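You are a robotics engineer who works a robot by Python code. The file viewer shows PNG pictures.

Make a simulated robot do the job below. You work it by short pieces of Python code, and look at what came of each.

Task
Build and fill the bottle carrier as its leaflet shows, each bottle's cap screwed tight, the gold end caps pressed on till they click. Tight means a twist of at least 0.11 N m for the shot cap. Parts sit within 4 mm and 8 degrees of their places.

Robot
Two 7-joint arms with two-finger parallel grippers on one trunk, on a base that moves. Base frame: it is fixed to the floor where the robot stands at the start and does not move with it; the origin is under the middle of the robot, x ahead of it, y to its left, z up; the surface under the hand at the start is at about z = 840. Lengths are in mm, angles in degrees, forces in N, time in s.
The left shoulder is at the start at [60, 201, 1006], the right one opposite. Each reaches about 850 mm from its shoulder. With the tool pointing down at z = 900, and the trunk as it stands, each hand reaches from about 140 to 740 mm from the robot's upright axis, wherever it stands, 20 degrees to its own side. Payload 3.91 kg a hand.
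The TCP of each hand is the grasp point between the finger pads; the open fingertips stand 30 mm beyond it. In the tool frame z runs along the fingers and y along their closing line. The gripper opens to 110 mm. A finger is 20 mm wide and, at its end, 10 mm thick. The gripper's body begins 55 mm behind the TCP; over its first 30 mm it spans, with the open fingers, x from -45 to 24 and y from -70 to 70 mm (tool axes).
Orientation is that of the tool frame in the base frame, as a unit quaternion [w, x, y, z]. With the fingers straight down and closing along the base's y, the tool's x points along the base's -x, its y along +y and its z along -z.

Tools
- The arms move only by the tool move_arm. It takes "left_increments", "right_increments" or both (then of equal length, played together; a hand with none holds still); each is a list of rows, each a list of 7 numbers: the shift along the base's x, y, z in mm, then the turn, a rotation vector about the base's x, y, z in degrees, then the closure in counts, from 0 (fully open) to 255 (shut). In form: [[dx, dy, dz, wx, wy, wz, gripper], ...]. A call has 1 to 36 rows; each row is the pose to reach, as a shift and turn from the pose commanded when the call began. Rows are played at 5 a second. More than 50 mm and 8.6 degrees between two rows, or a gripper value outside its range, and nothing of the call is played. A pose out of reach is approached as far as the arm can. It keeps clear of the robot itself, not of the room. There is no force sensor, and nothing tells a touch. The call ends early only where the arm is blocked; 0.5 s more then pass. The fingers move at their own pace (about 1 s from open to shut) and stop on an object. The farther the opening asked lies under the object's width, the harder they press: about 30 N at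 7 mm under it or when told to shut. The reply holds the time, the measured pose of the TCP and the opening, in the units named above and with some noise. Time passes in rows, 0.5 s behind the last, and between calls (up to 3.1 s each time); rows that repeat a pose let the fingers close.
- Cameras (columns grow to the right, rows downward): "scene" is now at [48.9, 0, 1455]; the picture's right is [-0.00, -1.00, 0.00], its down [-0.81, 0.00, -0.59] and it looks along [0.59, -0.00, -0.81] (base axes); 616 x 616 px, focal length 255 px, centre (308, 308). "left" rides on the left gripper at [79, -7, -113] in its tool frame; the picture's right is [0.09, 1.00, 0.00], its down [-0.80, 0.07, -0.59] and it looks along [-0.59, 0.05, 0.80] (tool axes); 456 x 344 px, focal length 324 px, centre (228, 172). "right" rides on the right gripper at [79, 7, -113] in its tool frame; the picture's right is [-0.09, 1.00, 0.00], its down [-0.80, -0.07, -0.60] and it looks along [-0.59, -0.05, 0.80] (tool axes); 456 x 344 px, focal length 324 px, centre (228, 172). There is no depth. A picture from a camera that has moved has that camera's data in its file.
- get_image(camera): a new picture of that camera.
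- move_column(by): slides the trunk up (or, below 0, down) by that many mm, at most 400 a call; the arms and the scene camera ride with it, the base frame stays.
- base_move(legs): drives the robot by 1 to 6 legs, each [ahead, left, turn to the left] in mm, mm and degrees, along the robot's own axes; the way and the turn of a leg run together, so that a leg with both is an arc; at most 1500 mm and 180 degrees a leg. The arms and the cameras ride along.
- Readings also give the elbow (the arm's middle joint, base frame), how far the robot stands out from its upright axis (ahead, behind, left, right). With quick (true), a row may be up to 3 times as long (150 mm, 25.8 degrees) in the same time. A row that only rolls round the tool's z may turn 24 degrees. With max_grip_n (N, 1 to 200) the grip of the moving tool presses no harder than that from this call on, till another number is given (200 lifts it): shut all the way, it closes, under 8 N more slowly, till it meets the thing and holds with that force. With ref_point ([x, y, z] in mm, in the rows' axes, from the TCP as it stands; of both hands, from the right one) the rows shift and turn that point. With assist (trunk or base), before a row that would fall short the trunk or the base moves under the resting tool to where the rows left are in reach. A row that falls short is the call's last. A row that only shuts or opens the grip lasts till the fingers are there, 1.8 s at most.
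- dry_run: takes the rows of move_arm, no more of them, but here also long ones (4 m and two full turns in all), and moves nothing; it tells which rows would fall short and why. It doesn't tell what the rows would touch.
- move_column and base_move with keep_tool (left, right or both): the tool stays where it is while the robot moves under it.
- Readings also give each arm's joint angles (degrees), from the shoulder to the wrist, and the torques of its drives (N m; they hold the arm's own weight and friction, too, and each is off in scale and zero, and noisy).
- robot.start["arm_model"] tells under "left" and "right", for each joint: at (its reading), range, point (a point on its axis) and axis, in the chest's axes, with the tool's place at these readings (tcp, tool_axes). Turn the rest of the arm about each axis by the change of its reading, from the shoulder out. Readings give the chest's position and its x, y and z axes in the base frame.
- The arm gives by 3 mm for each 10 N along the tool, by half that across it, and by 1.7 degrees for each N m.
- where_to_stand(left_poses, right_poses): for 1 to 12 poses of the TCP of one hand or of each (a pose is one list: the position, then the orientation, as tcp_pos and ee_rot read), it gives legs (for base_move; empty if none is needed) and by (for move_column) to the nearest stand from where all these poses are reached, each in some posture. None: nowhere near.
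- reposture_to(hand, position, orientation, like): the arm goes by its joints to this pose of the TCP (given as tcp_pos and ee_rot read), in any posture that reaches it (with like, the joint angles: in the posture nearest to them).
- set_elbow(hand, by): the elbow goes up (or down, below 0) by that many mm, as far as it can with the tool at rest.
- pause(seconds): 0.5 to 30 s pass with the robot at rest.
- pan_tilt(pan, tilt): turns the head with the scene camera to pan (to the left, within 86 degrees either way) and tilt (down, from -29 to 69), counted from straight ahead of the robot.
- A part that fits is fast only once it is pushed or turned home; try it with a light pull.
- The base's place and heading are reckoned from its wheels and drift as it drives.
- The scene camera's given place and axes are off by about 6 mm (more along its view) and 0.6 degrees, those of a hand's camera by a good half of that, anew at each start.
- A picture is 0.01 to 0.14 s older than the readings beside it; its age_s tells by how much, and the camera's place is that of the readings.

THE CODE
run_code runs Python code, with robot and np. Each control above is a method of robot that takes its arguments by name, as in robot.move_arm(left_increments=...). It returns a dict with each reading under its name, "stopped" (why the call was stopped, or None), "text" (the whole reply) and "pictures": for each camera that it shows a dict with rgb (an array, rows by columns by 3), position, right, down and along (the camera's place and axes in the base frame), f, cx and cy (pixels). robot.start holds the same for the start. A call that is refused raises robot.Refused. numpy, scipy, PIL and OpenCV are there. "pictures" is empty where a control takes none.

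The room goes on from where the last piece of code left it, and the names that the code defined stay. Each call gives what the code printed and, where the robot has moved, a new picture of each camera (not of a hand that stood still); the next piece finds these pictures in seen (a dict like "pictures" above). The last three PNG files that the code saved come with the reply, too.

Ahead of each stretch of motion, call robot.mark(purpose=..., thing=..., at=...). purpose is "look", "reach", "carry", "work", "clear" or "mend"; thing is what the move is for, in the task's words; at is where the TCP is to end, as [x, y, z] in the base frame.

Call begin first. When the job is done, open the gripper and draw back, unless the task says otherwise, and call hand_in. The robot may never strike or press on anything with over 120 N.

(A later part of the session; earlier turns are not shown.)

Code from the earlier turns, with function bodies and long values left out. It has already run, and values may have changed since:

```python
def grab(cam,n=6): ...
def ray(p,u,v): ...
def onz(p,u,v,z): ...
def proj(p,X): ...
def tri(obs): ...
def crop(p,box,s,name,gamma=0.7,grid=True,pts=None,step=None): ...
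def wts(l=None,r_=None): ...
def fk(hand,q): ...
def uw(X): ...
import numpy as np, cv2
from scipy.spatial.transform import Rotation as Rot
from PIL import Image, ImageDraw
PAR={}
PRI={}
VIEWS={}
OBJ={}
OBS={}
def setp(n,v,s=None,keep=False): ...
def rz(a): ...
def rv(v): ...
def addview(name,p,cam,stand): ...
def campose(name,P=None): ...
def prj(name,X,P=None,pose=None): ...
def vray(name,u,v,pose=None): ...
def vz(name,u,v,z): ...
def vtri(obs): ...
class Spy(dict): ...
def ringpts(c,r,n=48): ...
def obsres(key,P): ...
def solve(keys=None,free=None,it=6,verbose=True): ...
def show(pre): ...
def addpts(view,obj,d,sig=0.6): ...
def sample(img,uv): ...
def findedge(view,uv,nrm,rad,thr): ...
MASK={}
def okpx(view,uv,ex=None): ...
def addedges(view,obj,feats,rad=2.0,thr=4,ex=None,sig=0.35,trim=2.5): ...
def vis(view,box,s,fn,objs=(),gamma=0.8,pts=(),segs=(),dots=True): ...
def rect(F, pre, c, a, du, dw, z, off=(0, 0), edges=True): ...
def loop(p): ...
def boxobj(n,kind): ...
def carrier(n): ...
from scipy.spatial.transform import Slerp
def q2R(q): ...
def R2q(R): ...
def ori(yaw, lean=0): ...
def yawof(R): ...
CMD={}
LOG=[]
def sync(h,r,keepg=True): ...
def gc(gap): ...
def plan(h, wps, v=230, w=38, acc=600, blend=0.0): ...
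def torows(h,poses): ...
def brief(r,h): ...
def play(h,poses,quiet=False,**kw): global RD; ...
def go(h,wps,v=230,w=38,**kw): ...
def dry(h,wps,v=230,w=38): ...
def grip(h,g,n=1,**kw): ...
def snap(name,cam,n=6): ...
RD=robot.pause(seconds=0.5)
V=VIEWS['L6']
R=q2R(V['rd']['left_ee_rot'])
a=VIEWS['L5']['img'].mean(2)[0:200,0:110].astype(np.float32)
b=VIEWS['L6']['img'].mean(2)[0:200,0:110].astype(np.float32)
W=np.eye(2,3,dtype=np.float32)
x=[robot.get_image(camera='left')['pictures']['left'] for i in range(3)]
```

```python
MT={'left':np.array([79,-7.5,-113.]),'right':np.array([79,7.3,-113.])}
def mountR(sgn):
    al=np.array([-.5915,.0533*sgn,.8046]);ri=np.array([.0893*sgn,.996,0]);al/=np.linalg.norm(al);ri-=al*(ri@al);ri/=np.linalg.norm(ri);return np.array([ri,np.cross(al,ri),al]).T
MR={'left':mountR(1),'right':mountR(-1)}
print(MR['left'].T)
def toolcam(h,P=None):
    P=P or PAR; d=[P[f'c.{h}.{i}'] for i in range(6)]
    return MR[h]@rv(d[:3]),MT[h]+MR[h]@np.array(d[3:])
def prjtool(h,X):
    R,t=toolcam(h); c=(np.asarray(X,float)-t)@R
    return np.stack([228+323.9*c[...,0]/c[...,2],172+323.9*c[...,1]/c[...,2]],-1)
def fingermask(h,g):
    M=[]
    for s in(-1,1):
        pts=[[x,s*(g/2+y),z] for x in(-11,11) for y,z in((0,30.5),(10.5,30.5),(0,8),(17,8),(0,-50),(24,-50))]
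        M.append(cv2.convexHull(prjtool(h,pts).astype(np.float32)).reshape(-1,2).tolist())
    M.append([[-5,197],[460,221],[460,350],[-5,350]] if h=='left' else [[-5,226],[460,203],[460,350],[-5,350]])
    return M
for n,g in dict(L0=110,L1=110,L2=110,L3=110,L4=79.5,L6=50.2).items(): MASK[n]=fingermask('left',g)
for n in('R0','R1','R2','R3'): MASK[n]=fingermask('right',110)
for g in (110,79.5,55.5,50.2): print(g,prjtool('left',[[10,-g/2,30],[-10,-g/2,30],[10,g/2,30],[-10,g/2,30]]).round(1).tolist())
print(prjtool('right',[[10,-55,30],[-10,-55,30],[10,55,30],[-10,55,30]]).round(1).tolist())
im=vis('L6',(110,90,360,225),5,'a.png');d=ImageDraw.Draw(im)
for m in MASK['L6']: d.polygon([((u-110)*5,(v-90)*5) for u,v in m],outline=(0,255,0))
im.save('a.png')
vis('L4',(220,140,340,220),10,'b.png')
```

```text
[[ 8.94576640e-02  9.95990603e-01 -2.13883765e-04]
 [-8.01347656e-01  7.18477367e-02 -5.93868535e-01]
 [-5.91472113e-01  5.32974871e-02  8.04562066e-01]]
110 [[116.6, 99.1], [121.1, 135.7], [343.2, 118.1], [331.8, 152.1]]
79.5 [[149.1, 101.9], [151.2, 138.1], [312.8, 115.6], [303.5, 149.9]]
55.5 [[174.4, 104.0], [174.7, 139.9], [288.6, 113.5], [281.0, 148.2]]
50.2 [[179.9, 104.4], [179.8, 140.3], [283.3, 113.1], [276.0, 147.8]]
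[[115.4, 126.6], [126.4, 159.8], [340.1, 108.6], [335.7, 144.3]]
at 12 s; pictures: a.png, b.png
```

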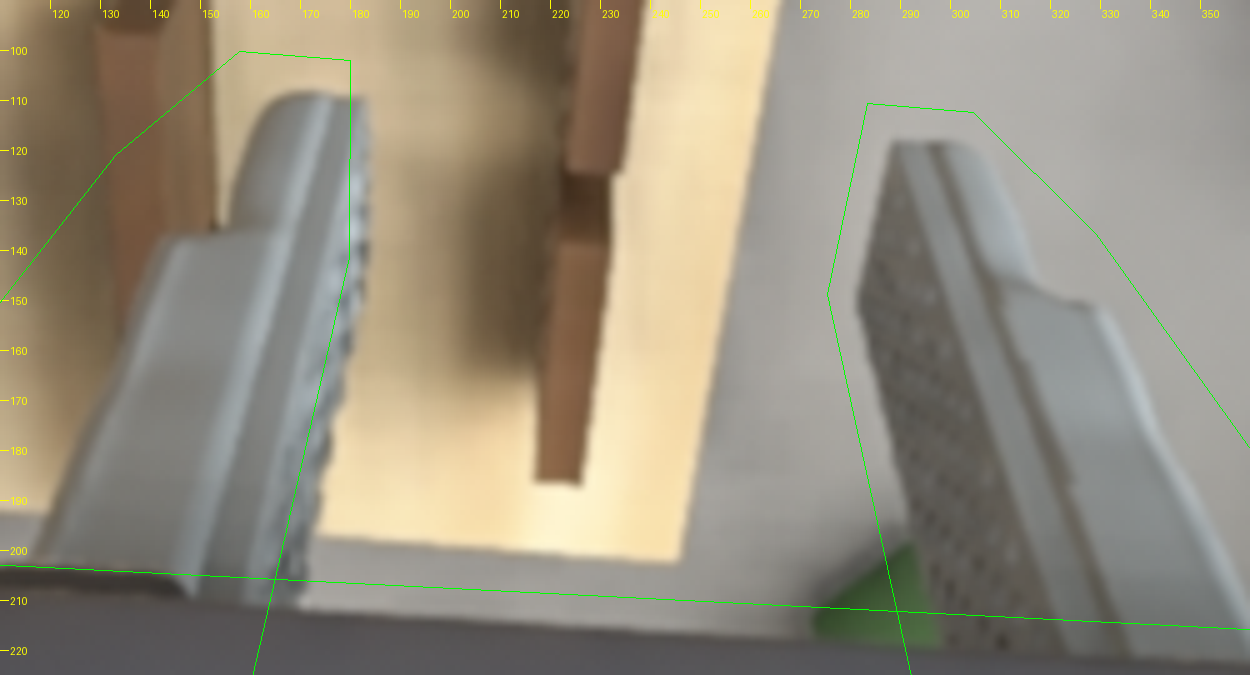

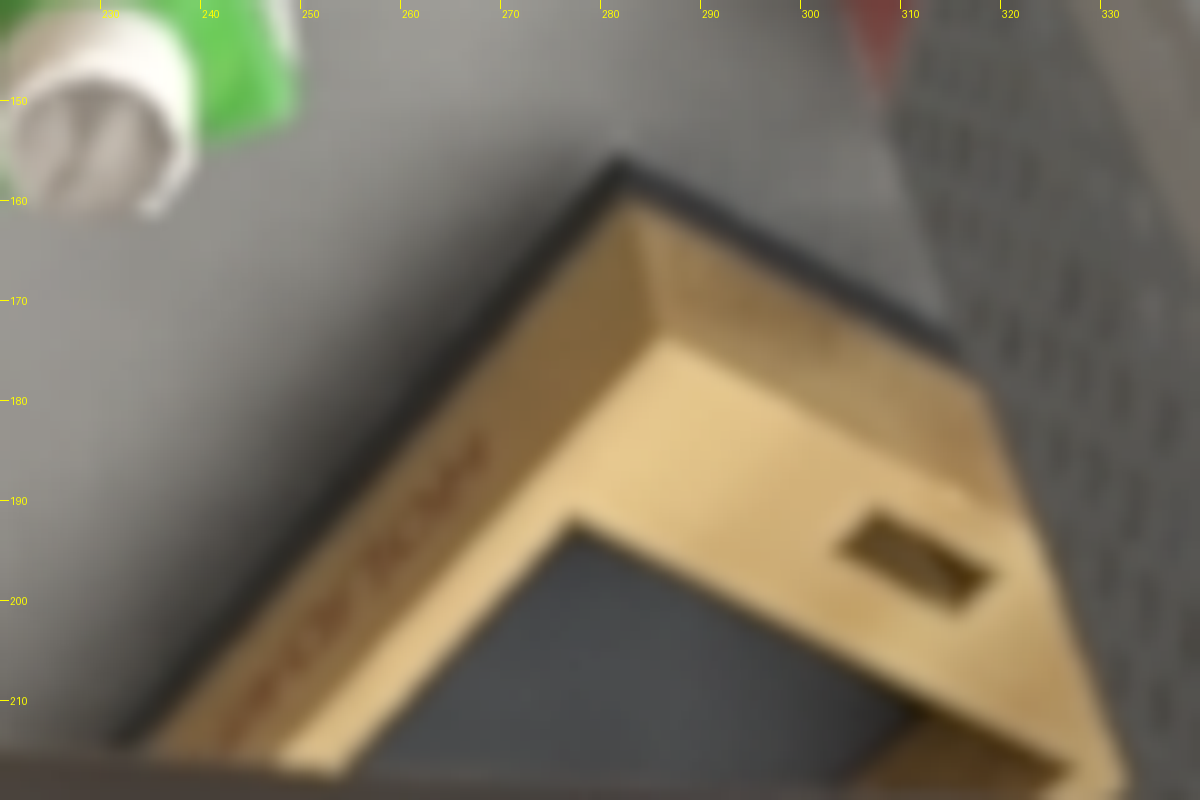

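```python
MT={'left':np.array([79,-7.2,-113.]),'right':np.array([79,7.2,-113.])}
for h,n,src in(('left','TL','L0'),('right','TR','R0')):
    VIEWS[n]=dict(cam=h,stand=None,R=MR[h],t=MT[h],f=323.9,cx=228,cy=172,img=VIEWS[src]['img'])
    for i in range(6): setp(f'v.{n}.{i}',0,0.04 if i<3 else 0.35)
def toolcam(h,P=None): return campose('TL' if h=='left' else 'TR',P)
setp('fin.hw',9.3,0.7);setp('fin.z',30,0.4);setp('fin.dg',0,0.4)
def fing(P):
    F={'_e':[]}
    for g in(110,79.5,55.5,50.2):
        for s,sn in((-1,'a'),(1,'b')):
            for x,xn in((1,'f'),(-1,'k')): F[f'{g}{sn}{xn}']=np.array([x*P['fin.hw'],s*(g+P['fin.dg'])/2,P['fin.z']])
    return F
OBJ['fin']=fing
addpts('TL','fin',{'110af':(121,104.5),'110ak':(125.3,139),'110bf':(346.5,123.3),'110bk':(336.5,153.5),'50.2af':(183.7,109.5),'50.2bf':(288,118),'50.2bk':(281,150.5),'55.5af':(178,109.3),'55.5bf':(293.5,118.5),'55.5bk':(286,151),'79.5af':(153.3,107),'79.5bf':(316.5,120)},0.7)
addpts('TR','fin',{'110af':(111.7,124),'110ak':(123,156),'110bf':(341.7,108.3),'110bk':(337,142)},0.7)
for n in VIEWS:
    if n[0] in 'LR':
        for i in range(6): PRI[f'v.{n}.{i}']=(0,0.1 if i<3 else 0.7)
addpts('L4','car',dict(oFL=(286.5,173.5),iFL=(277.3,191.3),iBL=(327.5,217),bFL=(282.3,159.7),lFL=(307.7,190.3),lFR=(303.2,194.8),lBL=(320.2,197.3),lBR=(315.8,201.7)))
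addpts('L4','rack',dict(tBR=(200.8,87.3)))
addpts('L4','ld',dict(tFR=(196.5,53),tBR=(202,56.7)))
addpts('L5','ld',dict(tFR=(218.3,186.3),tBR=(227.7,186.7)))
addpts('L5','rack',dict(tBR=(247,202.3),tFR=(54.7,189)))
addpts('L5','c2',dict(tFR=(128,73),tBR=(140,74)))
addpts('L5','c1',dict(tFL=(130.7,96.7),tBL=(141.7,97.5),bBL=(152,78.5)))
addpts('L5','p1',dict(bFL=(60.7,111),bBL=(73.7,112),bBR=(79.3,138)))
solve(it=8)
del OBS[('L5','p1','p')]
def visedges(view,o,pre='t'): return loop(pre)
for v in('L0','L1','L2','L4','L6'):
    addedges(v,'rack',[('tFR','tBR'),('tBR','tBL'),('tBL','tFL')],rad=2.5,thr=6)
for v in('L0','L1','L4','L6'):
    for o in('ld','c1','c2'): addedges(v,o,loop('t'),rad=2,thr=3,trim=2.5)
for v in('L1','L2','L3','L4','R2'):
    addedges(v,'car',loop('o')+loop('i')+loop('l')+loop('r'),rad=1.8,thr=3,trim=2)
for v in('L3','L4','R2'): MASK[v]=fingermask(VIEWS[v]['cam'],dict(L4=79.5).get(v,110))
solve(it=6)
for p in ('c.','s.','tab','fin','car','rack','ld','c1','c2','cd','p1','p2','post','v.L4','v.L6','v.L5','v.TL'): show(p)
vis('L6',(0,0,456,230),3,'a.png',['rack','ld','c1','c2','p1'])
vis('L3',(150,50,320,180),8,'b.png',['car'])
```

```text
L3/car/p:0.27 R2/car/p:0.34 L1/car/p:0.66 S0/car/p:0.36 S2/car/p:0.27 L0/rack/p:0.87 L1/rack/p:0.16 L2/rack/p:0.28 S0/rack/p:0.31 S2/rack/p:0.13 L0/ld/p:0.32 S0/ld/p:0.17 L0/c1/p:0.35 S0/c1/p:0.26 L0/c2/p:0.29 S0/c2/p:0.27 L0/p1/p:0.31 S0/p1/p:0.33 L0/p2/p:0.21 S0/p2/p:0.26 TL/fin/p:0.45 TR/fin/p:0.47 L4/car/p:0.22 L4/rack/p:0.12 L4/ld/p:0.14 L5/ld/p:0.20 L5/rack/p:0.57 L5/c2/p:0.18 L5/c1/p:0.23 L5/p1/p:0.30
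L3/car/p:0.25 R2/car/p:0.33 L1/car/p:0.65 S0/car/p:0.17 S2/car/p:0.29 L0/rack/p:0.50 L1/rack/p:0.17 L2/rack/p:0.34 S0/rack/p:0.38 S2/rack/p:0.19 L0/ld/p:0.43 S0/ld/p:0.29 L0/c1/p:0.31 S0/c1/p:0.40 L0/c2/p:0.38 S0/c2/p:0.13 L0/p1/p:0.43 S0/p1/p:0.25 L0/p2/p:0.21 S0/p2/p:0.28 TL/fin/p:0.41 TR/fin/p:0.47 L4/car/p:0.23 L4/rack/p:0.03 L4/ld/p:0.16 L5/ld/p:0.15 L5/rack/p:0.37 L5/c2/p:0.24 L5/c1/p:0.27 L0/rack/e:0.14 L1/rack/e:0.14 L2/rack/e:0.09 L4/rack/e:0.22 L6/rack/e:0.19 L0/ld/e:0.10 L0/c1/e:0.20 L0/c2/e:0.10 L1/ld/e:0.19 L1/c1/e:0.18 L1/c2/e:0.11 L4/ld/e:0.30 L4/c1/e:0.28 L6/ld/e:0.23 L6/c1/e:0.20 L6/c2/e:0.37 L1/car/e:0.35 L2/car/e:0.19 L3/car/e:0.09 L4/car/e:0.11 R2/car/e:0.27
c.scene.0=-0.25(0.22) c.scene.1=0.22(0.21) c.scene.2=-0.07(0.19) c.scene.3=-0.65(2.68) c.scene.4=4.88(2.95) c.scene.5=0.01(2.02) c.left.0=0.09(0.11) c.left.1=0.22(0.10) c.left.2=0.02(0.10) c.left.3=-3.61(0.49) c.left.4=-0.18(0.56) c.left.5=-0.80(0.81) c.right.0=0.39(0.19) c.right.1=0.15(0.20) c.right.2=-0.40(0.14) c.right.3=0.37(0.77) c.right.4=-0.79(0.75) c.right.5=1.21(0.81)
s.0.x=-2.06(1.10) s.0.y=-1.62(1.31) s.0.a=-1.02(0.11) s.1.x=-1.36(1.11) s.1.y=-0.22(1.37) s.1.a=-1.02(0.12)
tab.z=839.42(2.70)
fin.hw=9.41(0.12) fin.z=29.96(0.39) fin.dg=0.46(0.32)
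car.x=701.26(1.09) car.y=13.47(1.11) car.a=-8.47(0.15) car.z=885.34(1.55) car.zf=851.36(1.98) car.U=113.62(0.42) car.W=212.72(0.62) car.u=95.54(0.39) car.w=147.61(0.49) car.su=23.36(0.39) car.sw=9.40(0.21) car.s=92.97(0.28)
rack.x=451.33(0.67) rack.y=315.21(0.71) rack.a=-11.44(0.15) rack.z=857.25(1.30) rack.du=170.35(0.64) rack.dw=230.55(0.61)
ld.x=510.11(0.57) ld.y=303.02(0.71) ld.a=-11.43(0.16) ld.z=888.09(1.29) ld.du=7.13(0.13) ld.dw=147.02(0.78)
c1.x=440.46(0.61) c1.y=261.58(0.70) c1.a=-11.52(0.22) c1.z=888.67(1.22)
c2.x=462.13(0.66) c2.y=368.88(0.66) c2.a=-11.52(0.26) c2.z=889.06(1.25)
cd.du=6.85(0.11) cd.dw=94.39(0.37)
p1.x=382.19(0.77) p1.y=277.82(0.80) p1.a=-11.39(1.28) p1.z=983.68(1.58)
p2.x=402.38(0.84) p2.y=376.11(0.85) p2.a=-12.48(1.44) p2.z=980.93(1.43)
post.du=8.84(0.39) post.dw=22.27(0.45) post.ph=19.41(0.89) post.pr=4.00(20.00)
v.L4.0=0.02(0.08) v.L4.1=-0.04(0.08) v.L4.2=-0.01(0.08) v.L4.3=-0.56(0.54) v.L4.4=-0.22(0.55) v.L4.5=-0.26(0.53)
v.L6.0=0.00(0.09) v.L6.1=0.08(0.09) v.L6.2=0.01(0.08) v.L6.3=0.76(0.50) v.L6.4=-0.25(0.53) v.L6.5=-0.47(0.51)
v.L5.0=0.01(0.09) v.L5.1=0.04(0.09) v.L5.2=-0.01(0.09) v.L5.3=0.14(0.51) v.L5.4=0.19(0.52) v.L5.5=0.61(0.56)
v.TL.0=-0.00(0.04) v.TL.1=-0.01(0.04) v.TL.2=0.01(0.04) v.TL.3=-0.13(0.33) v.TL.4=0.04(0.34) v.TL.5=0.05(0.34)
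at 12 s; pictures: a.png, b.png
```

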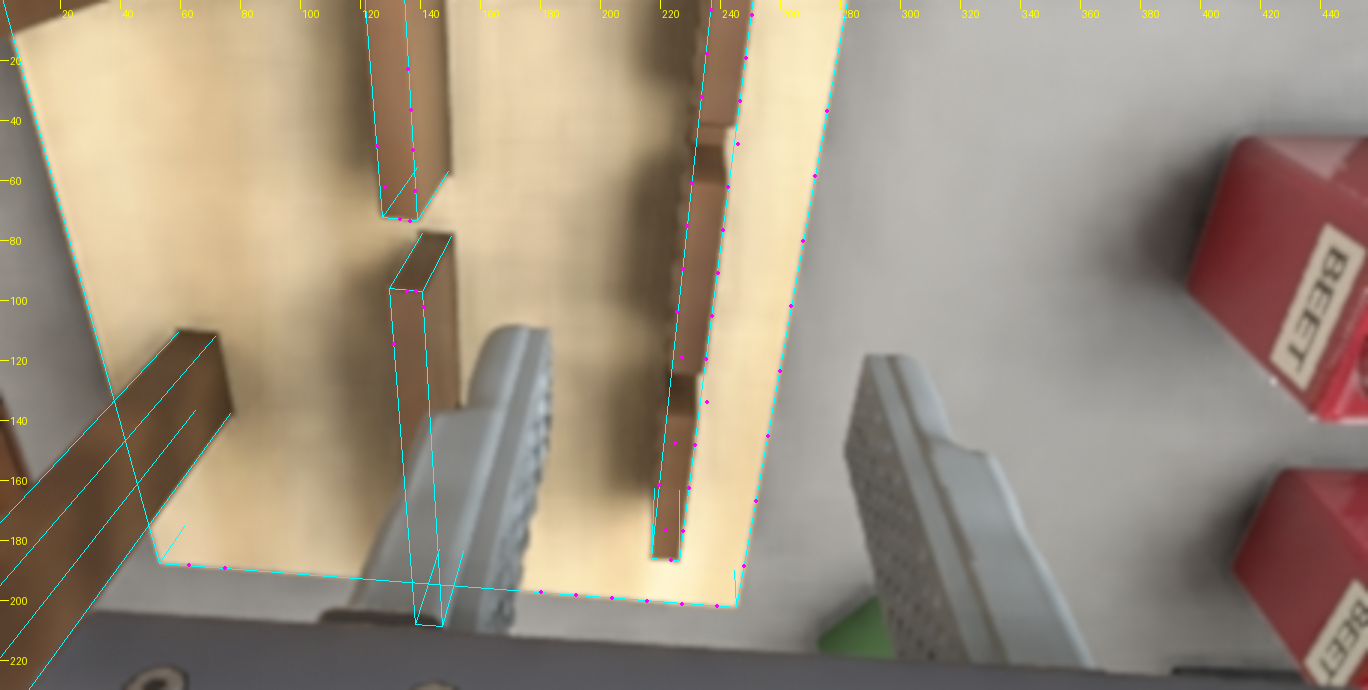

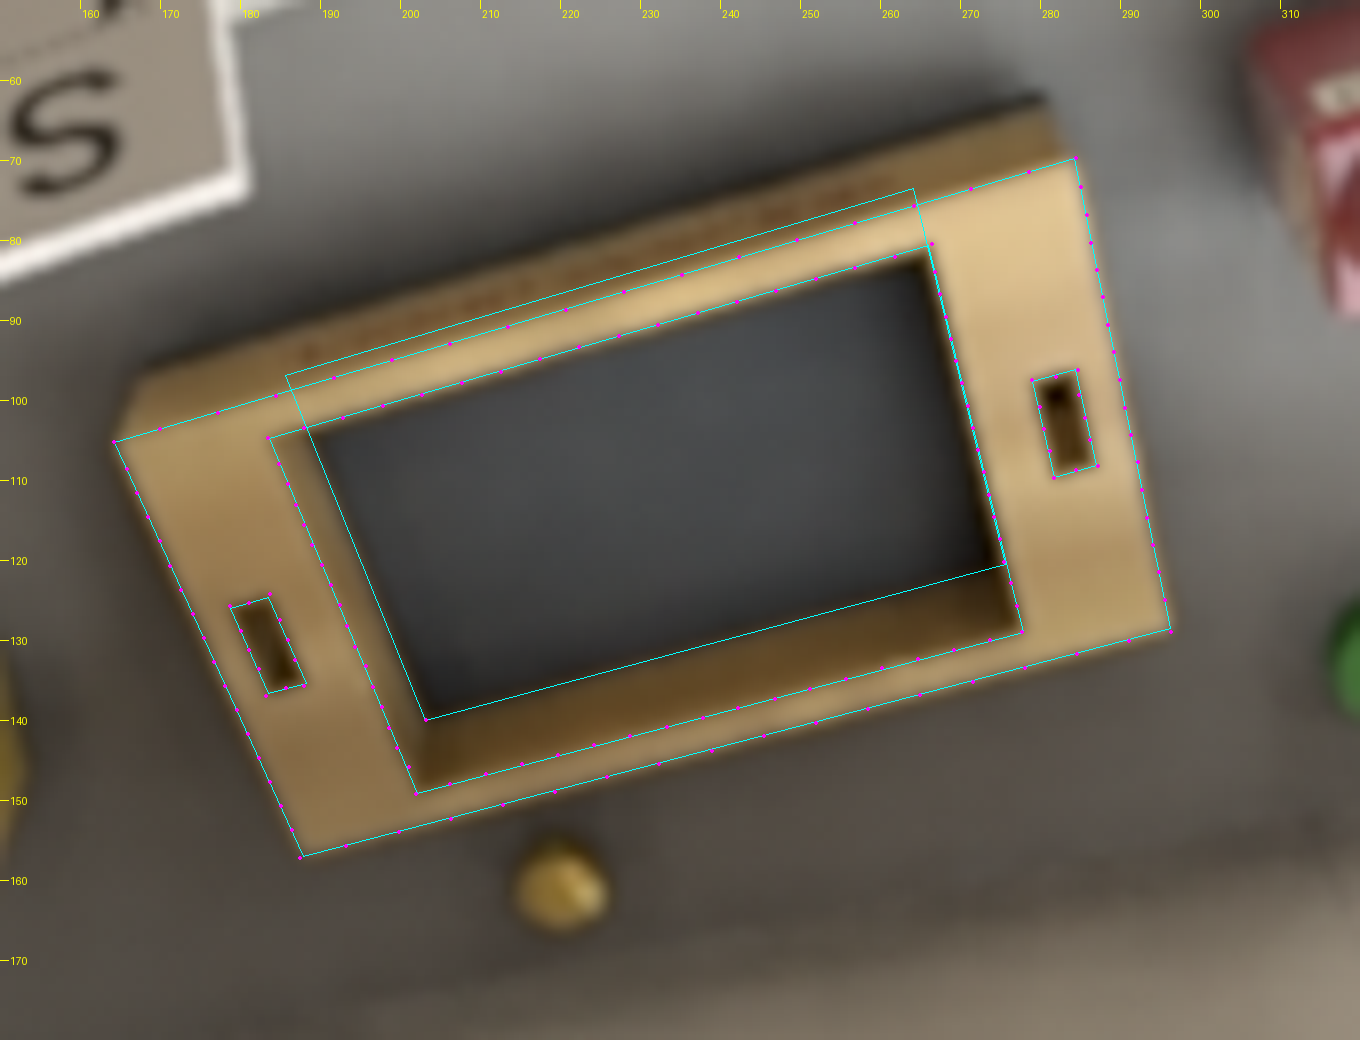

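```python
lib3=r'''
def plan(h,wps,v=230,w=38):
    c=CMD[h]; Ps=[c['p']];Rs=[c['R']];Gs=[c['g']];Vs=[]
    for x in wps:
        Ps.append(np.array(x.get('p',Ps[-1]),float)); Rs.append(x.get('R',Rs[-1])); Gs.append(x.get('g',Gs[-1])); Vs.append(x.get('v',v))
    T=[0]
    for i in range(len(wps)):
        a=np.degrees(Rot.from_matrix(Rs[i+1]@Rs[i].T).magnitude())
        T.append(T[-1]+max(np.linalg.norm(Ps[i+1]-Ps[i])/Vs[i],a/wps[i].get('w',w),wps[i].get('t',0),1e-3))
    T=np.array(T); ramp=0.3
    n=max(1,int(np.ceil((T[-1]+ramp)/0.2))); tt=np.linspace(0,n*0.2,2001); sp=np.minimum(1,np.minimum(tt,tt[-1]-tt)/ramp+1e-6); s=np.cumsum(sp); s=s/s[-1]*T[-1]
    ts=np.clip(np.interp((np.arange(n)+1)*0.2,tt,s),0,T[-1]); ts[-1]=T[-1]
    sl=Slerp(T,Rot.from_matrix(np.array(Rs))); Ps=np.array(Ps)
    return [(np.array([np.interp(t,T,Ps[:,k]) for k in range(3)]),sl(t).as_matrix(),float(Gs[min(len(Gs)-1,max(1,np.searchsorted(T,t)))])) for t in ts]
def tcpof(view):
    h=VIEWS[view]['cam']; R,t=campose(view); Rm,tm=toolcam(h); Rt=R@Rm.T
    return t-Rt@tm,Rt
OFF={'left':(np.zeros(3),np.eye(3)),'right':(np.zeros(3),np.eye(3))}
def setoff(view,kr=0.5):
    h=VIEWS[view]['cam']; p,R=tcpof(view); c=VIEWS[view]['cmd']
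    e=np.degrees(Rot.from_matrix(c['R']@R.T).as_rotvec()); old=np.degrees(Rot.from_matrix(OFF[h][1]).as_rotvec())
    OFF[h]=(c['p']-p,rv(old+kr*(e-old)))
    print(view,'tcp',p.round(1),'yaw',round(yawof(R),2),'cmd-act',OFF[h][0].round(2),e.round(2))
def W(h,p=None,R=None,**k):
    d=dict(k)
    if p is not None: d['p']=np.asarray(p,float)+OFF[h][0]
    if R is not None: d['R']=OFF[h][1]@R
    return d
def settle(s=0.5):
    global RD
    RD=robot.pause(seconds=s); return RD
def look(name,h,pause=0.5,n=6):
    if pause: settle(pause)
    snap(name,h,n)
    for i in range(6): PRI[f'v.{name}.{i}']=(0,0.1 if i<3 else 0.7)
    MASK[name]=fingermask(h,RD[h+'_finger_gap']); return name
def oxy(n): return np.array([PAR[n+'.x'],PAR[n+'.y']])
def loc(n,u,w,z): return np.append(oxy(n),0)+rz(PAR[n+'.a'])@[u,w,z]
def rel(n,X): return rz(-PAR[n+'.a'])@(np.asarray(X)-np.append(oxy(n),0))
'''
open('lib3.py','w').write(lib3); exec(lib3)
setoff('L5');setoff('L4');setoff('L6',1)
tg=loc('ld',0,0,PAR['ld.z']+10); Rg=ori(PAR['ld.a']-90)
robot.mark(purpose="reach",thing="long divider",at=tg.tolist())
go('left',[W('left',tg+[0,0,35],Rg,g=gc(30),v=120),W('left',tg,v=80)])
look('L7','left')
for o in('ld','c1','c2'): addedges('L7',o,loop('t'),rad=3,thr=3)
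addedges('L7','rack',[('tFR','tBR'),('tBR','tBL')],rad=3,thr=6)
solve(it=4,verbose=False); setoff('L7'); print(rel('ld',tcpof('L7')[0]).round(2)); show('ld');show('c.left')
vis('L7',(0,0,456,230),3,'a.png',['rack','ld','c1','c2','p1'])
```

```text
L5 tcp [509.9 303.7 964.9] yaw -101.14 cmd-act [2.79 0.51 0.06] [ 0.14 -0.09  0.14]
L4 tcp [ 517.2  268.1 1128.6] yaw -72.03 cmd-act [2.82 1.87 1.37] [ 0.27 -0.2   0.03]
L6 tcp [510.4 303.7 964.6] yaw -100.72 cmd-act [2.35 0.53 0.35] [ 0.13 -0.12 -0.28]
t=14.0 left p=[512.2, 305.8, 899.9] err=[-0.3, 2.2, 1.5] rerr=[-0.2, -0.1, 0.1] gap=30.2 elbow=[426.2, 290.2, 1402.1]
   q=[23.6, 22.8, -28.9, 128.6, -7.4, 15.7, -113.2] tq=[-3.04, -12.46, 0.12, -1.82, -0.03, 0.03, 0.03] stopped=None
L7 tcp [510.4 303.2 899.5] yaw -101.6 cmd-act [ 2.07  0.4  -1.08] [ 0.2   0.05 -0.11]
[4.7000e-01 2.5000e-01 8.9952e+02]
ld.x=509.88(0.52) ld.y=303.00(0.67) ld.a=-11.47(0.15) ld.z=888.00(1.15) ld.du=7.21(0.09) ld.dw=147.10(0.74)
c.left.0=0.12(0.10) c.left.1=0.23(0.10) c.left.2=0.01(0.10) c.left.3=-3.64(0.49) c.left.4=-0.12(0.55) c.left.5=-0.87(0.80)
at 14 s; pictures: scene, left, a.png
```

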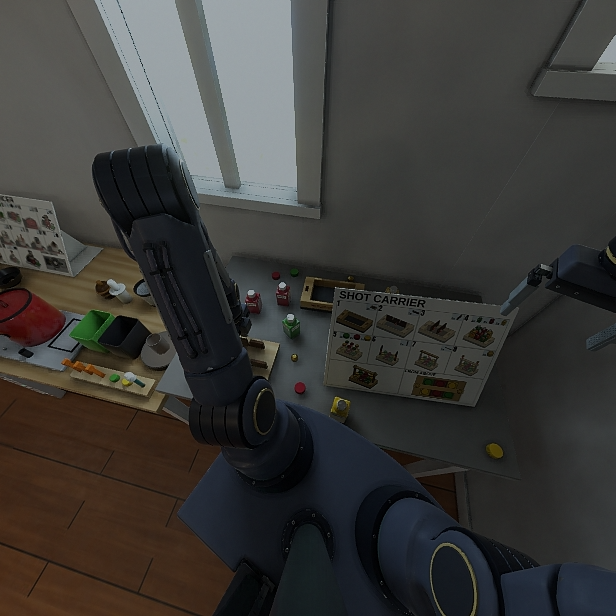

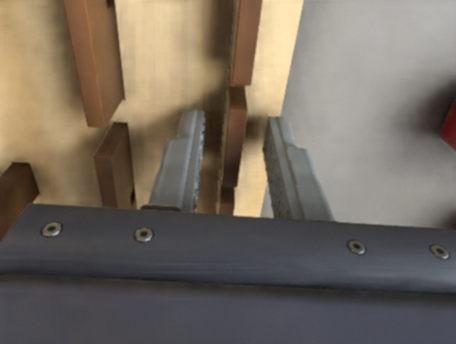

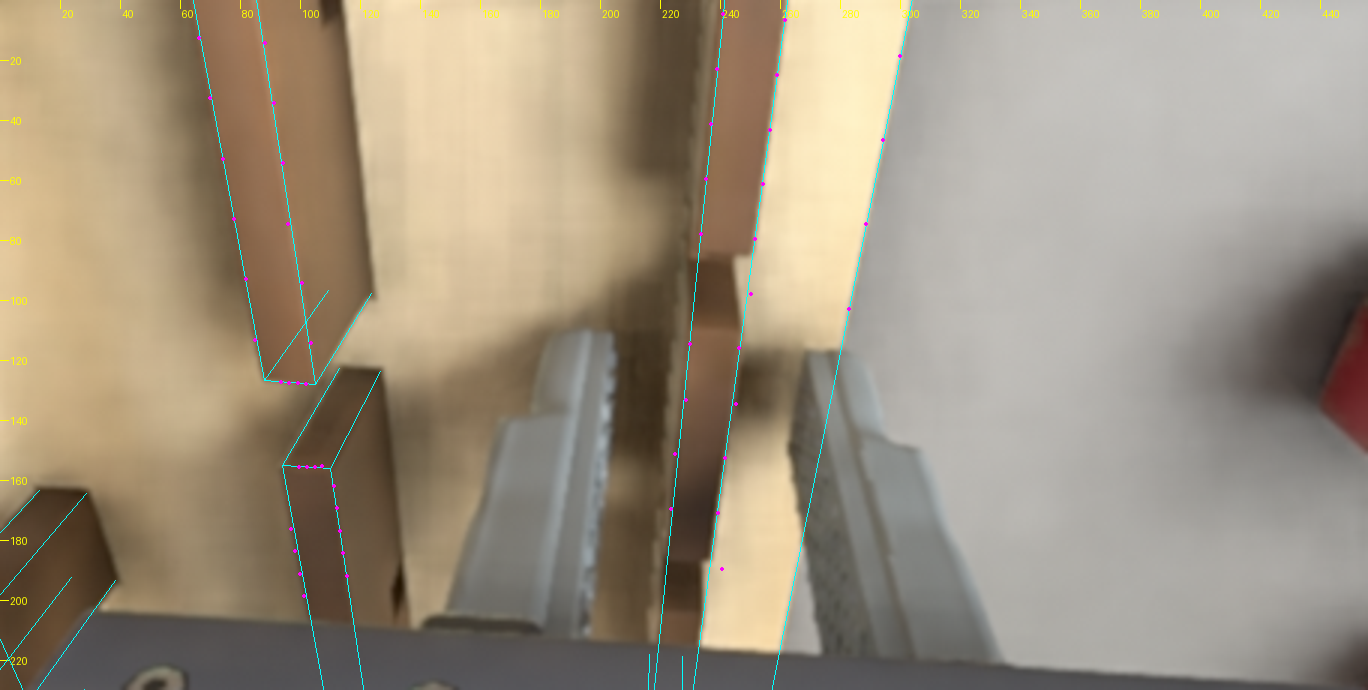

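```python
for uv in [(241,84.7),(238.5,109.3),(229,187),(227,203)]: print(rel('ld',vz('L7',*uv,888.)).round(2))
for uv in [(239,41.5),(237,60.3),(229.5,124.5),(228,138)]: print(rel('ld',vz('L5',*uv,888.)).round(2))
grip('left',255)
look('L8','left',pause=0)
p0=CMD['left']['p'].copy()
robot.mark(purpose="carry",thing="long divider",at=[701,13,905])
ca=PAR['car.a']
go('left',[dict(p=p0+[0,0,25],v=70),dict(p=p0+[5,-5,105],v=200),W('left',loc('car',0,40,1005),ori(ca-90)),W('left',loc('car',0,0,965),v=150)])
look('L9','left'); snap('S9','scene')
vis('L9',(0,0,456,230),3,'a.png',['car'])
vis('S9',(260,230,380,330),10,'b.png',gamma=0.6)
```

```text
[-3.500e-01  3.155e+01  8.880e+02]
[-1.900e-01  2.082e+01  8.880e+02]
[-3.500e-01 -2.127e+01  8.880e+02]
[-4.100e-01 -3.193e+01  8.880e+02]
[-2.800e-01  3.163e+01  8.880e+02]
[-2.10e-01  2.11e+01  8.88e+02]
[-3.700e-01 -2.104e+01  8.880e+02]
[-3.500e-01 -3.136e+01  8.880e+02]
t=15.2 left p=[510.8, 305.9, 898.1] err=[-1.7, 2.3, -0.3] rerr=[-0.1, -0.0, 0.1] gap=7.2 elbow=[425.7, 290.1, 1406.0]
   q=[23.6, 23.0, -28.9, 128.6, -7.4, 15.7, -113.1] tq=[-3.03, -12.68, 0.06, -2.72, -0.04, 0.02, 0.0] stopped=None
t=18.5 left p=[700.7, 15.9, 963.9] err=[-2.4, 2.0, -0.0] rerr=[-0.2, 0.0, -0.1] gap=7.2 elbow=[478.5, 130.3, 1356.4]
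   q=[-8.2, 47.2, -21.9, 79.8, -5.0, 52.8, -71.9] tq=[-5.03, -20.7, 0.37, -6.44, -0.02, 0.04, -0.03] stopped=None
at 19 s; pictures: scene, left, a.png, b.png
```

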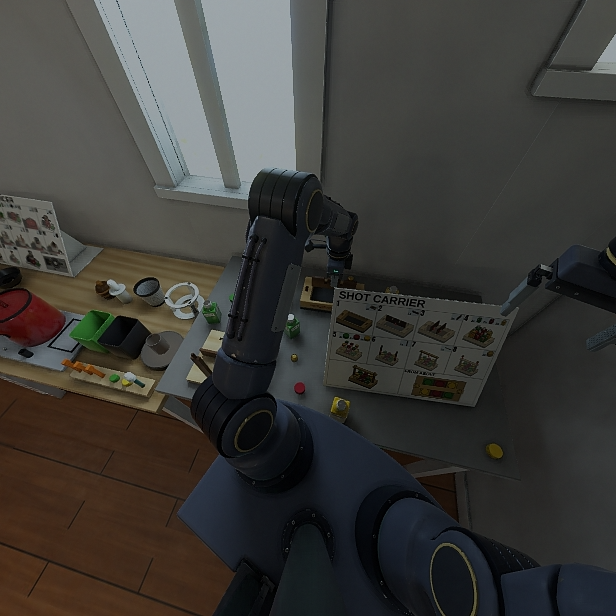

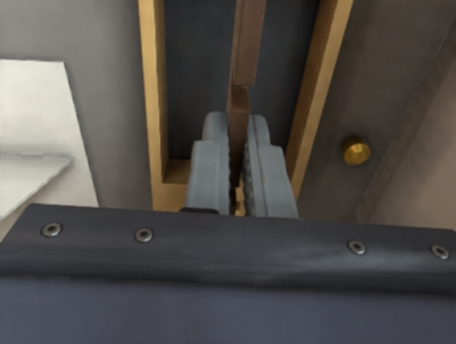

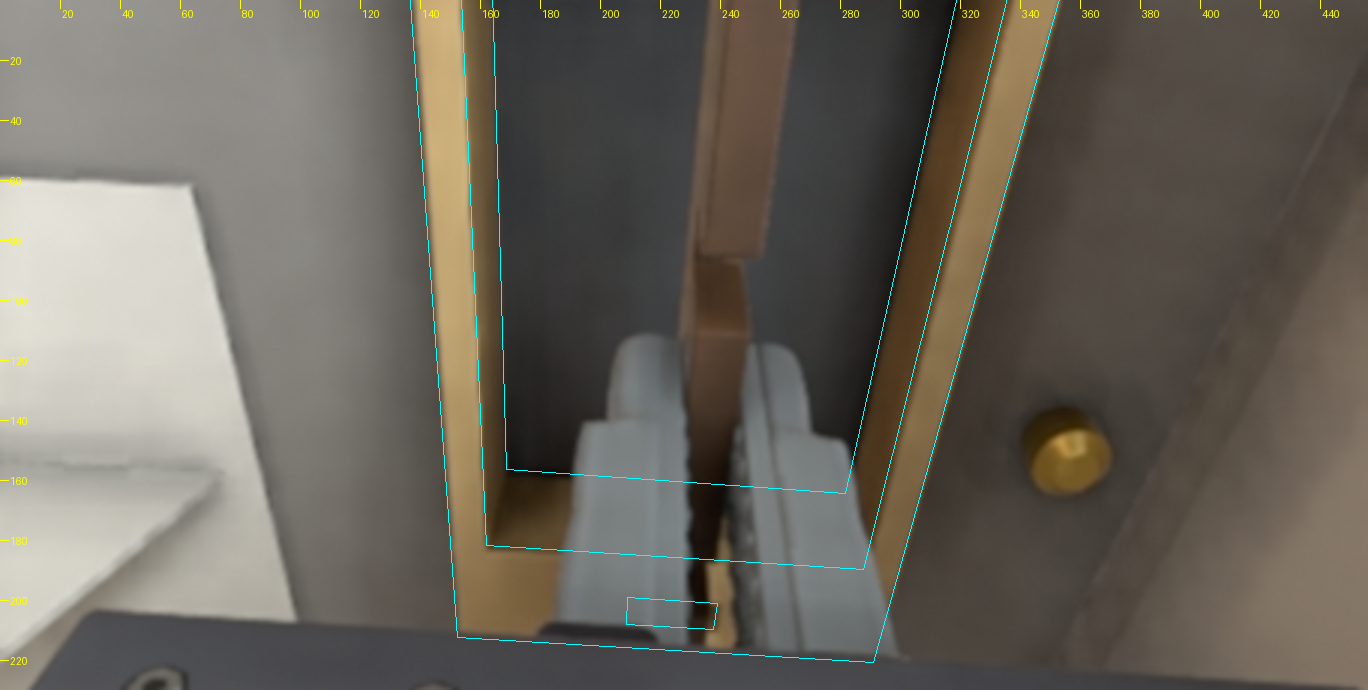

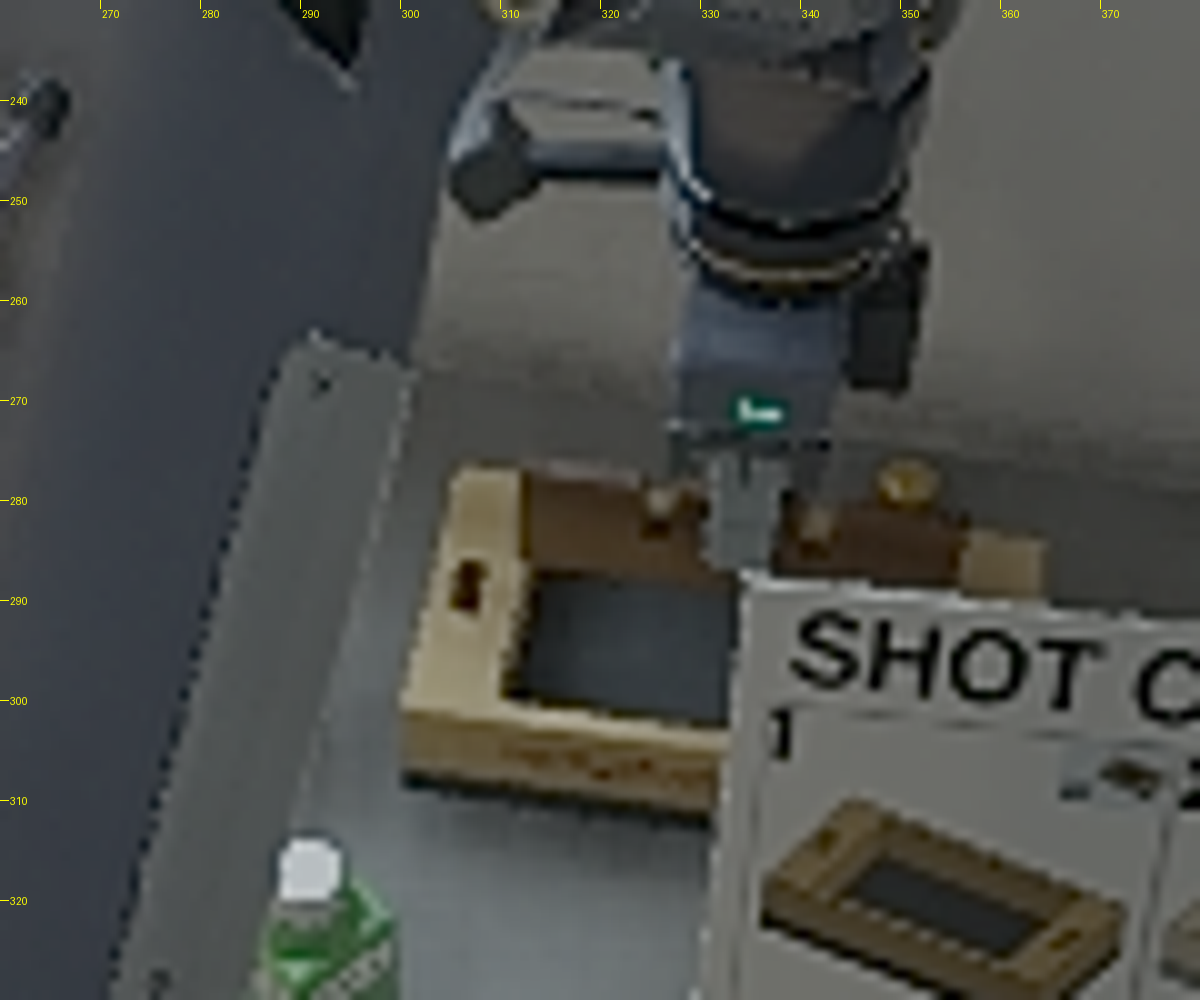

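```python
np.set_printoptions(suppress=True,precision=2)
addedges('L9','car',[('oFL','oFR'),('iFL','iFR'),('oBL','oBR'),('iBL','iBR'),('iFR','iBR'),('fFR','fBR'),('fFL','fFR'),('fBL','fBR')],rad=2.5,thr=1.5)
addpts('S9','car',dict(oBL=(305.5,276.5),oFL=(300,300.7),iFL=(310,299.7),bFL=(300.2,307)))
for o in('c1','c2'): addedges('L8',o,loop('t'),rad=3,thr=3)
solve(it=5,verbose=False); show('car'); show('v.L9'); show('c.left'); setoff('L9');setoff('L8');setoff('L9')
p,R=tcpof('L9'); print('tcp in carrier',rel('car',p),'tool z',R[:,2])
def vplane(view,u,v,X0,n):
    t,d=vray(view,u,v); return t+d*(((X0-t)@n)/(d@n))
nu=rz(PAR['car.a'])@[1,0,0]
for uv in [(315,287),(325,287.9),(315,277.7),(312.3,283),(356,286)]: print(uv,rel('car',vplane('S9',*uv,p-3.6*nu,nu)))
def edgeat(view,u,v,ang,rad=2.5):
    a=np.radians(ang); return findedge(view,np.array([[u,v]],float),np.array([[np.cos(a),np.sin(a)]]),rad,0.5)[0]
for vw in('L7','L8','L9'):
    pp,RR=tcpof(vw); print(vw,[ (RR.T@(vz(vw,*edgeat(vw,*uv,95),pp[2]-10.7)-pp)).round(2).tolist() for uv in [(241,85),(239,110)]])
vis('L9',(130,0,350,220),5,'a.png',['car'])
```

```text
car.x=701.36(0.69) car.y=13.37(0.80) car.a=-8.45(0.12) car.z=885.17(1.09) car.zf=852.19(1.20) car.U=113.22(0.33) car.W=212.89(0.44) car.u=96.35(0.29) car.w=147.73(0.38) car.su=23.38(0.39) car.sw=9.40(0.21) car.s=93.03(0.21)
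v.L9.0=0.03(0.09) v.L9.1=0.04(0.09) v.L9.2=0.03(0.08) v.L9.3=-0.25(0.58) v.L9.4=-0.53(0.51) v.L9.5=0.06(0.60)
c.left.0=0.10(0.09) c.left.1=0.26(0.09) c.left.2=0.02(0.09) c.left.3=-3.72(0.46) c.left.4=-0.21(0.53) c.left.5=-0.99(0.80)
L9 tcp [699.7  14.6 962.6] yaw -98.89 cmd-act [ 3.37 -0.64  1.31] [ 0.21 -0.15  0.23]
L8 tcp [510.1 303.  897.8] yaw -101.57 cmd-act [2.4  0.51 0.68] [ 0.27 -0.14 -0.14]
L9 tcp [699.7  14.6 962.6] yaw -98.89 cmd-act [ 3.37 -0.64  1.31] [ 0.21 -0.15  0.23]
tcp in carrier [ -1.81   0.94 962.62] tool z [-0. -0. -1.]
(315, 287) [ -5.41  63.3  906.91]
(325, 287.9) [ -5.41  28.91 909.15]
(315, 277.7) [ -5.41  64.47 953.61]
(312.3, 283) [ -5.41  72.98 925.7 ]
(356, 286) [ -5.41 -71.57 939.27]
L7 [[31.8, -1.01, 10.67], [20.95, -0.6, 10.68]]
L8 [[31.71, -1.02, 10.63], [20.81, -0.59, 10.65]]
L9 [[31.71, -1.01, 10.67], [20.88, -0.59, 10.68]]
at 19 s; pictures: a.png
```

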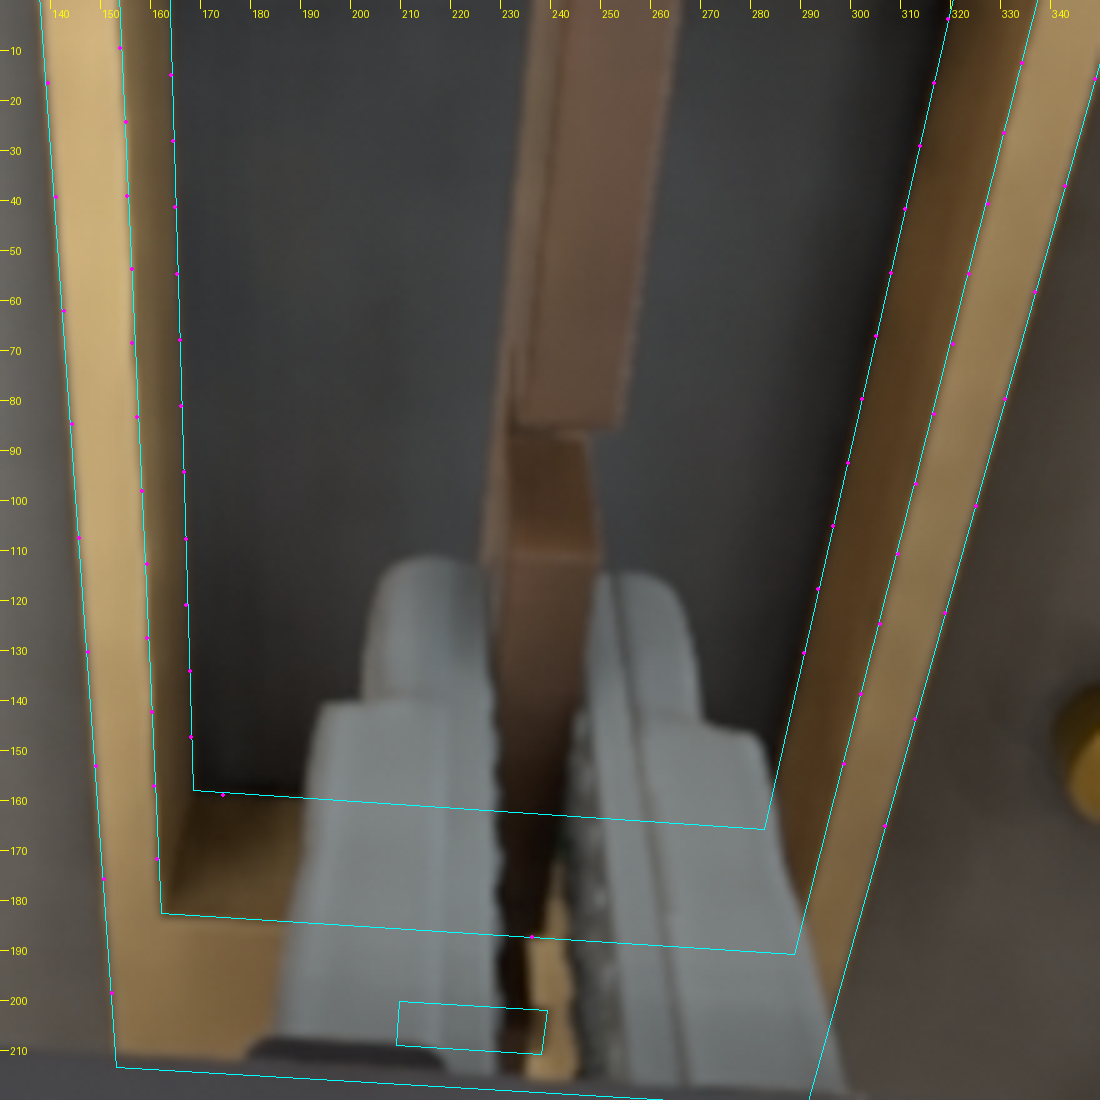

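```python
def fingermask(h,g):
    M=[]
    for s in(-1,1):
        for sec in(((0,30),(8.5,30),(0,8),(10,8)),((0,13),(14,13),(0,-50),(15,-50))):
            pts=[[x,s*(g/2+y),z] for x in(-9.7,9.7) for y,z in sec]
            M.append(cv2.convexHull(prjtool(h,pts).astype(np.float32)).reshape(-1,2).tolist())
    M.append([[-5,201],[460,225],[460,350],[-5,350]] if h=='left' else [[-5,229],[460,206],[460,350],[-5,350]])
    return M
def toolmask(h,pts): return cv2.convexHull(prjtool(h,pts).astype(np.float32)).reshape(-1,2).tolist()
def boxpts(xr,yr,zr): return [[x,y,z] for x in xr for y in yr for z in zr]
ldm=toolmask('left',boxpts((-74,60),(-3.8,3.8),(10,56)))
MASK['L9']=fingermask('left',7.2)+[ldm]
CARE=[('oFL','oFR'),('iFL','iFR'),('oBL','oBR'),('iBL','iBR'),[('iFR','iBR'),0,0.25],('fFL','fFR'),('fBL','fBR')]
addedges('L9','car',CARE,rad=2.5,thr=1.5)
solve(it=4,verbose=False); show('car'); setoff('L9'); print(rel('car',tcpof('L9')[0]))
go('left',[W('left',loc('car',0,0,946),ori(PAR['car.a']-90),v=60)])
look('L10','left'); MASK['L10'].append(ldm)
addedges('L10','car',CARE,rad=3,thr=1.5)
solve(it=4,verbose=False); show('car'); setoff('L10'); print(rel('car',tcpof('L10')[0]))
vis('L10',(110,0,370,220),5,'a.png',['car'])
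```

```text
car.x=701.29(0.69) car.y=13.18(0.80) car.a=-8.47(0.12) car.z=885.10(1.09) car.zf=851.78(1.21) car.U=113.19(0.33) car.W=212.93(0.44) car.u=96.41(0.29) car.w=147.78(0.38) car.su=23.39(0.39) car.sw=9.41(0.21) car.s=93.06(0.21)
L9 tcp [699.7  14.8 962.5] yaw -98.88 cmd-act [ 3.36 -0.82  1.4 ] [ 0.2  -0.15  0.22]
[ -1.79   1.32 962.52]
t=19.9 left p=[701.2, 13.4, 948.3] err=[-3.5, 1.0, 0.9] rerr=[-0.3, -0.1, -0.0] gap=7.2 elbow=[478.3, 117.8, 1348.7]
   q=[-8.7, 49.3, -23.4, 79.6, -3.3, 50.8, -72.3] tq=[-5.5, -20.51, 0.0, -6.41, -0.09, 0.04, 0.02] stopped=None
car.x=701.47(0.58) car.y=12.94(0.72) car.a=-8.47(0.11) car.z=884.86(1.01) car.zf=851.30(1.09) car.U=113.14(0.31) car.W=213.07(0.41) car.u=96.64(0.27) car.w=147.89(0.36) car.su=23.40(0.39) car.sw=9.41(0.21) car.s=93.11(0.19)
L10 tcp [701.2  11.6 946.7] yaw -98.4 cmd-act [3.43 0.78 0.73] [0.08 0.17 0.08]
[ -0.04  -1.39 946.67]
at 20 s; pictures: scene, left, a.png
```

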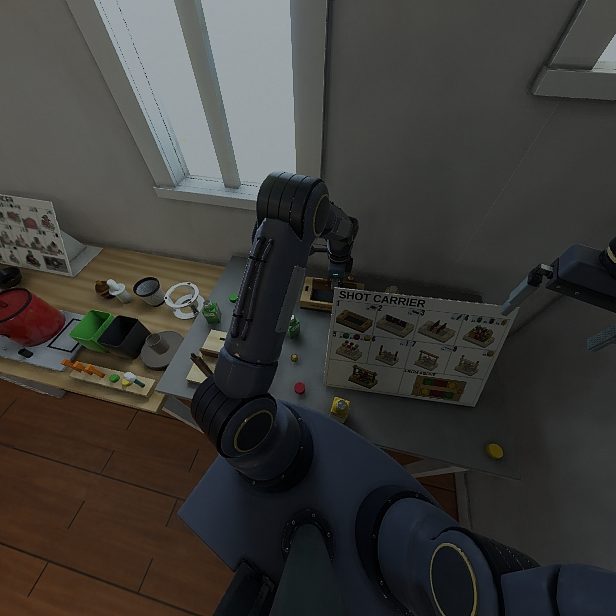

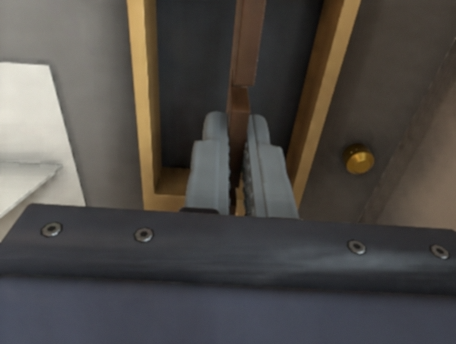

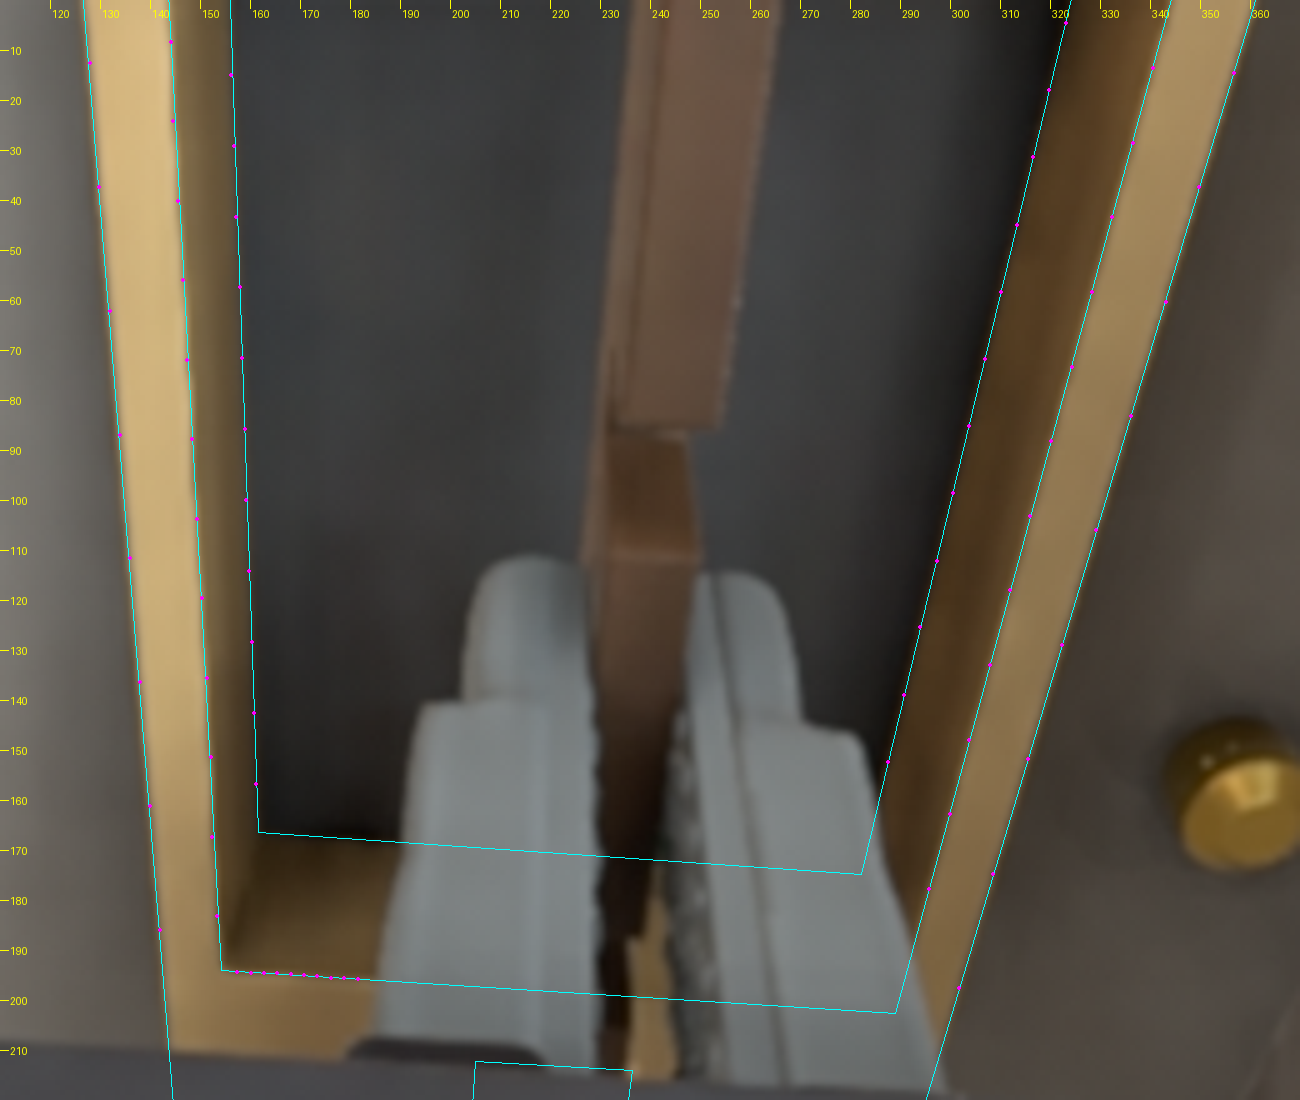

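```python
go('left',[W('left',loc('car',0,0.2,945),v=20),W('left',loc('car',0,0.2,936),v=20)])
look('L11','left'); MASK['L11'].append(ldm)
addedges('L11','car',CARE,rad=3,thr=1.5)
def recent(*vs): return [k for k in OBS if k[0] in vs]
solve(it=4,verbose=False); show('car'); setoff('L11'); print(rel('car',tcpof('L11')[0]), brief(RD,'left'))
for vw in('L9','L11'):
    pp,RR=tcpof(vw); print(vw,[ (RR.T@(vz(vw,*edgeat(vw,*uv,95),pp[2]-10.7)-pp)).round(2).tolist() for uv in [(241,85),(239,110)]])
vis('L11',(110,0,370,220),5,'a.png',['car'])
```

```text
t=21.7 left p=[702.1, 14.7, 937.0] err=[-2.8, 0.8, 0.3] rerr=[-0.2, -0.0, -0.0] gap=7.2 elbow=[484.5, 119.1, 1345.1]
   q=[-7.9, 50.4, -23.1, 79.6, -3.2, 49.5, -72.6] tq=[-4.37, -21.73, -0.2, -5.81, -0.16, 0.15, -0.03] stopped=None
car.x=701.54(0.53) car.y=12.91(0.71) car.a=-8.48(0.10) car.z=884.74(0.97) car.zf=851.15(1.04) car.U=113.11(0.30) car.W=213.11(0.40) car.u=96.73(0.26) car.w=147.92(0.35) car.su=23.41(0.39) car.sw=9.41(0.21) car.s=93.14(0.19)
L11 tcp [702.7  14.1 936.2] yaw -98.44 cmd-act [ 2.27 -0.15  0.57] [0.31 0.09 0.13]
[  0.94   1.31 936.16] t=22.2 left p=[702.1, 14.7, 937.1] err=[-2.8, 0.8, 0.4] rerr=[-0.2, -0.0, -0.0] gap=7.2 elbow=[486.8, 121.0, 1343.3]
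   q=[-7.8, 50.3, -23.0, 79.7, -3.2, 49.5, -72.7] tq=[-4.46, -21.67, -0.61, -6.11, -0.27, 0.2, -0.01] stopped=None
L9 [[31.73, -1.01, 10.68], [20.89, -0.6, 10.68]]
L11 [[31.72, -1.01, 10.66], [20.9, -0.6, 10.67]]
at 22 s; pictures: scene, left, a.png
```

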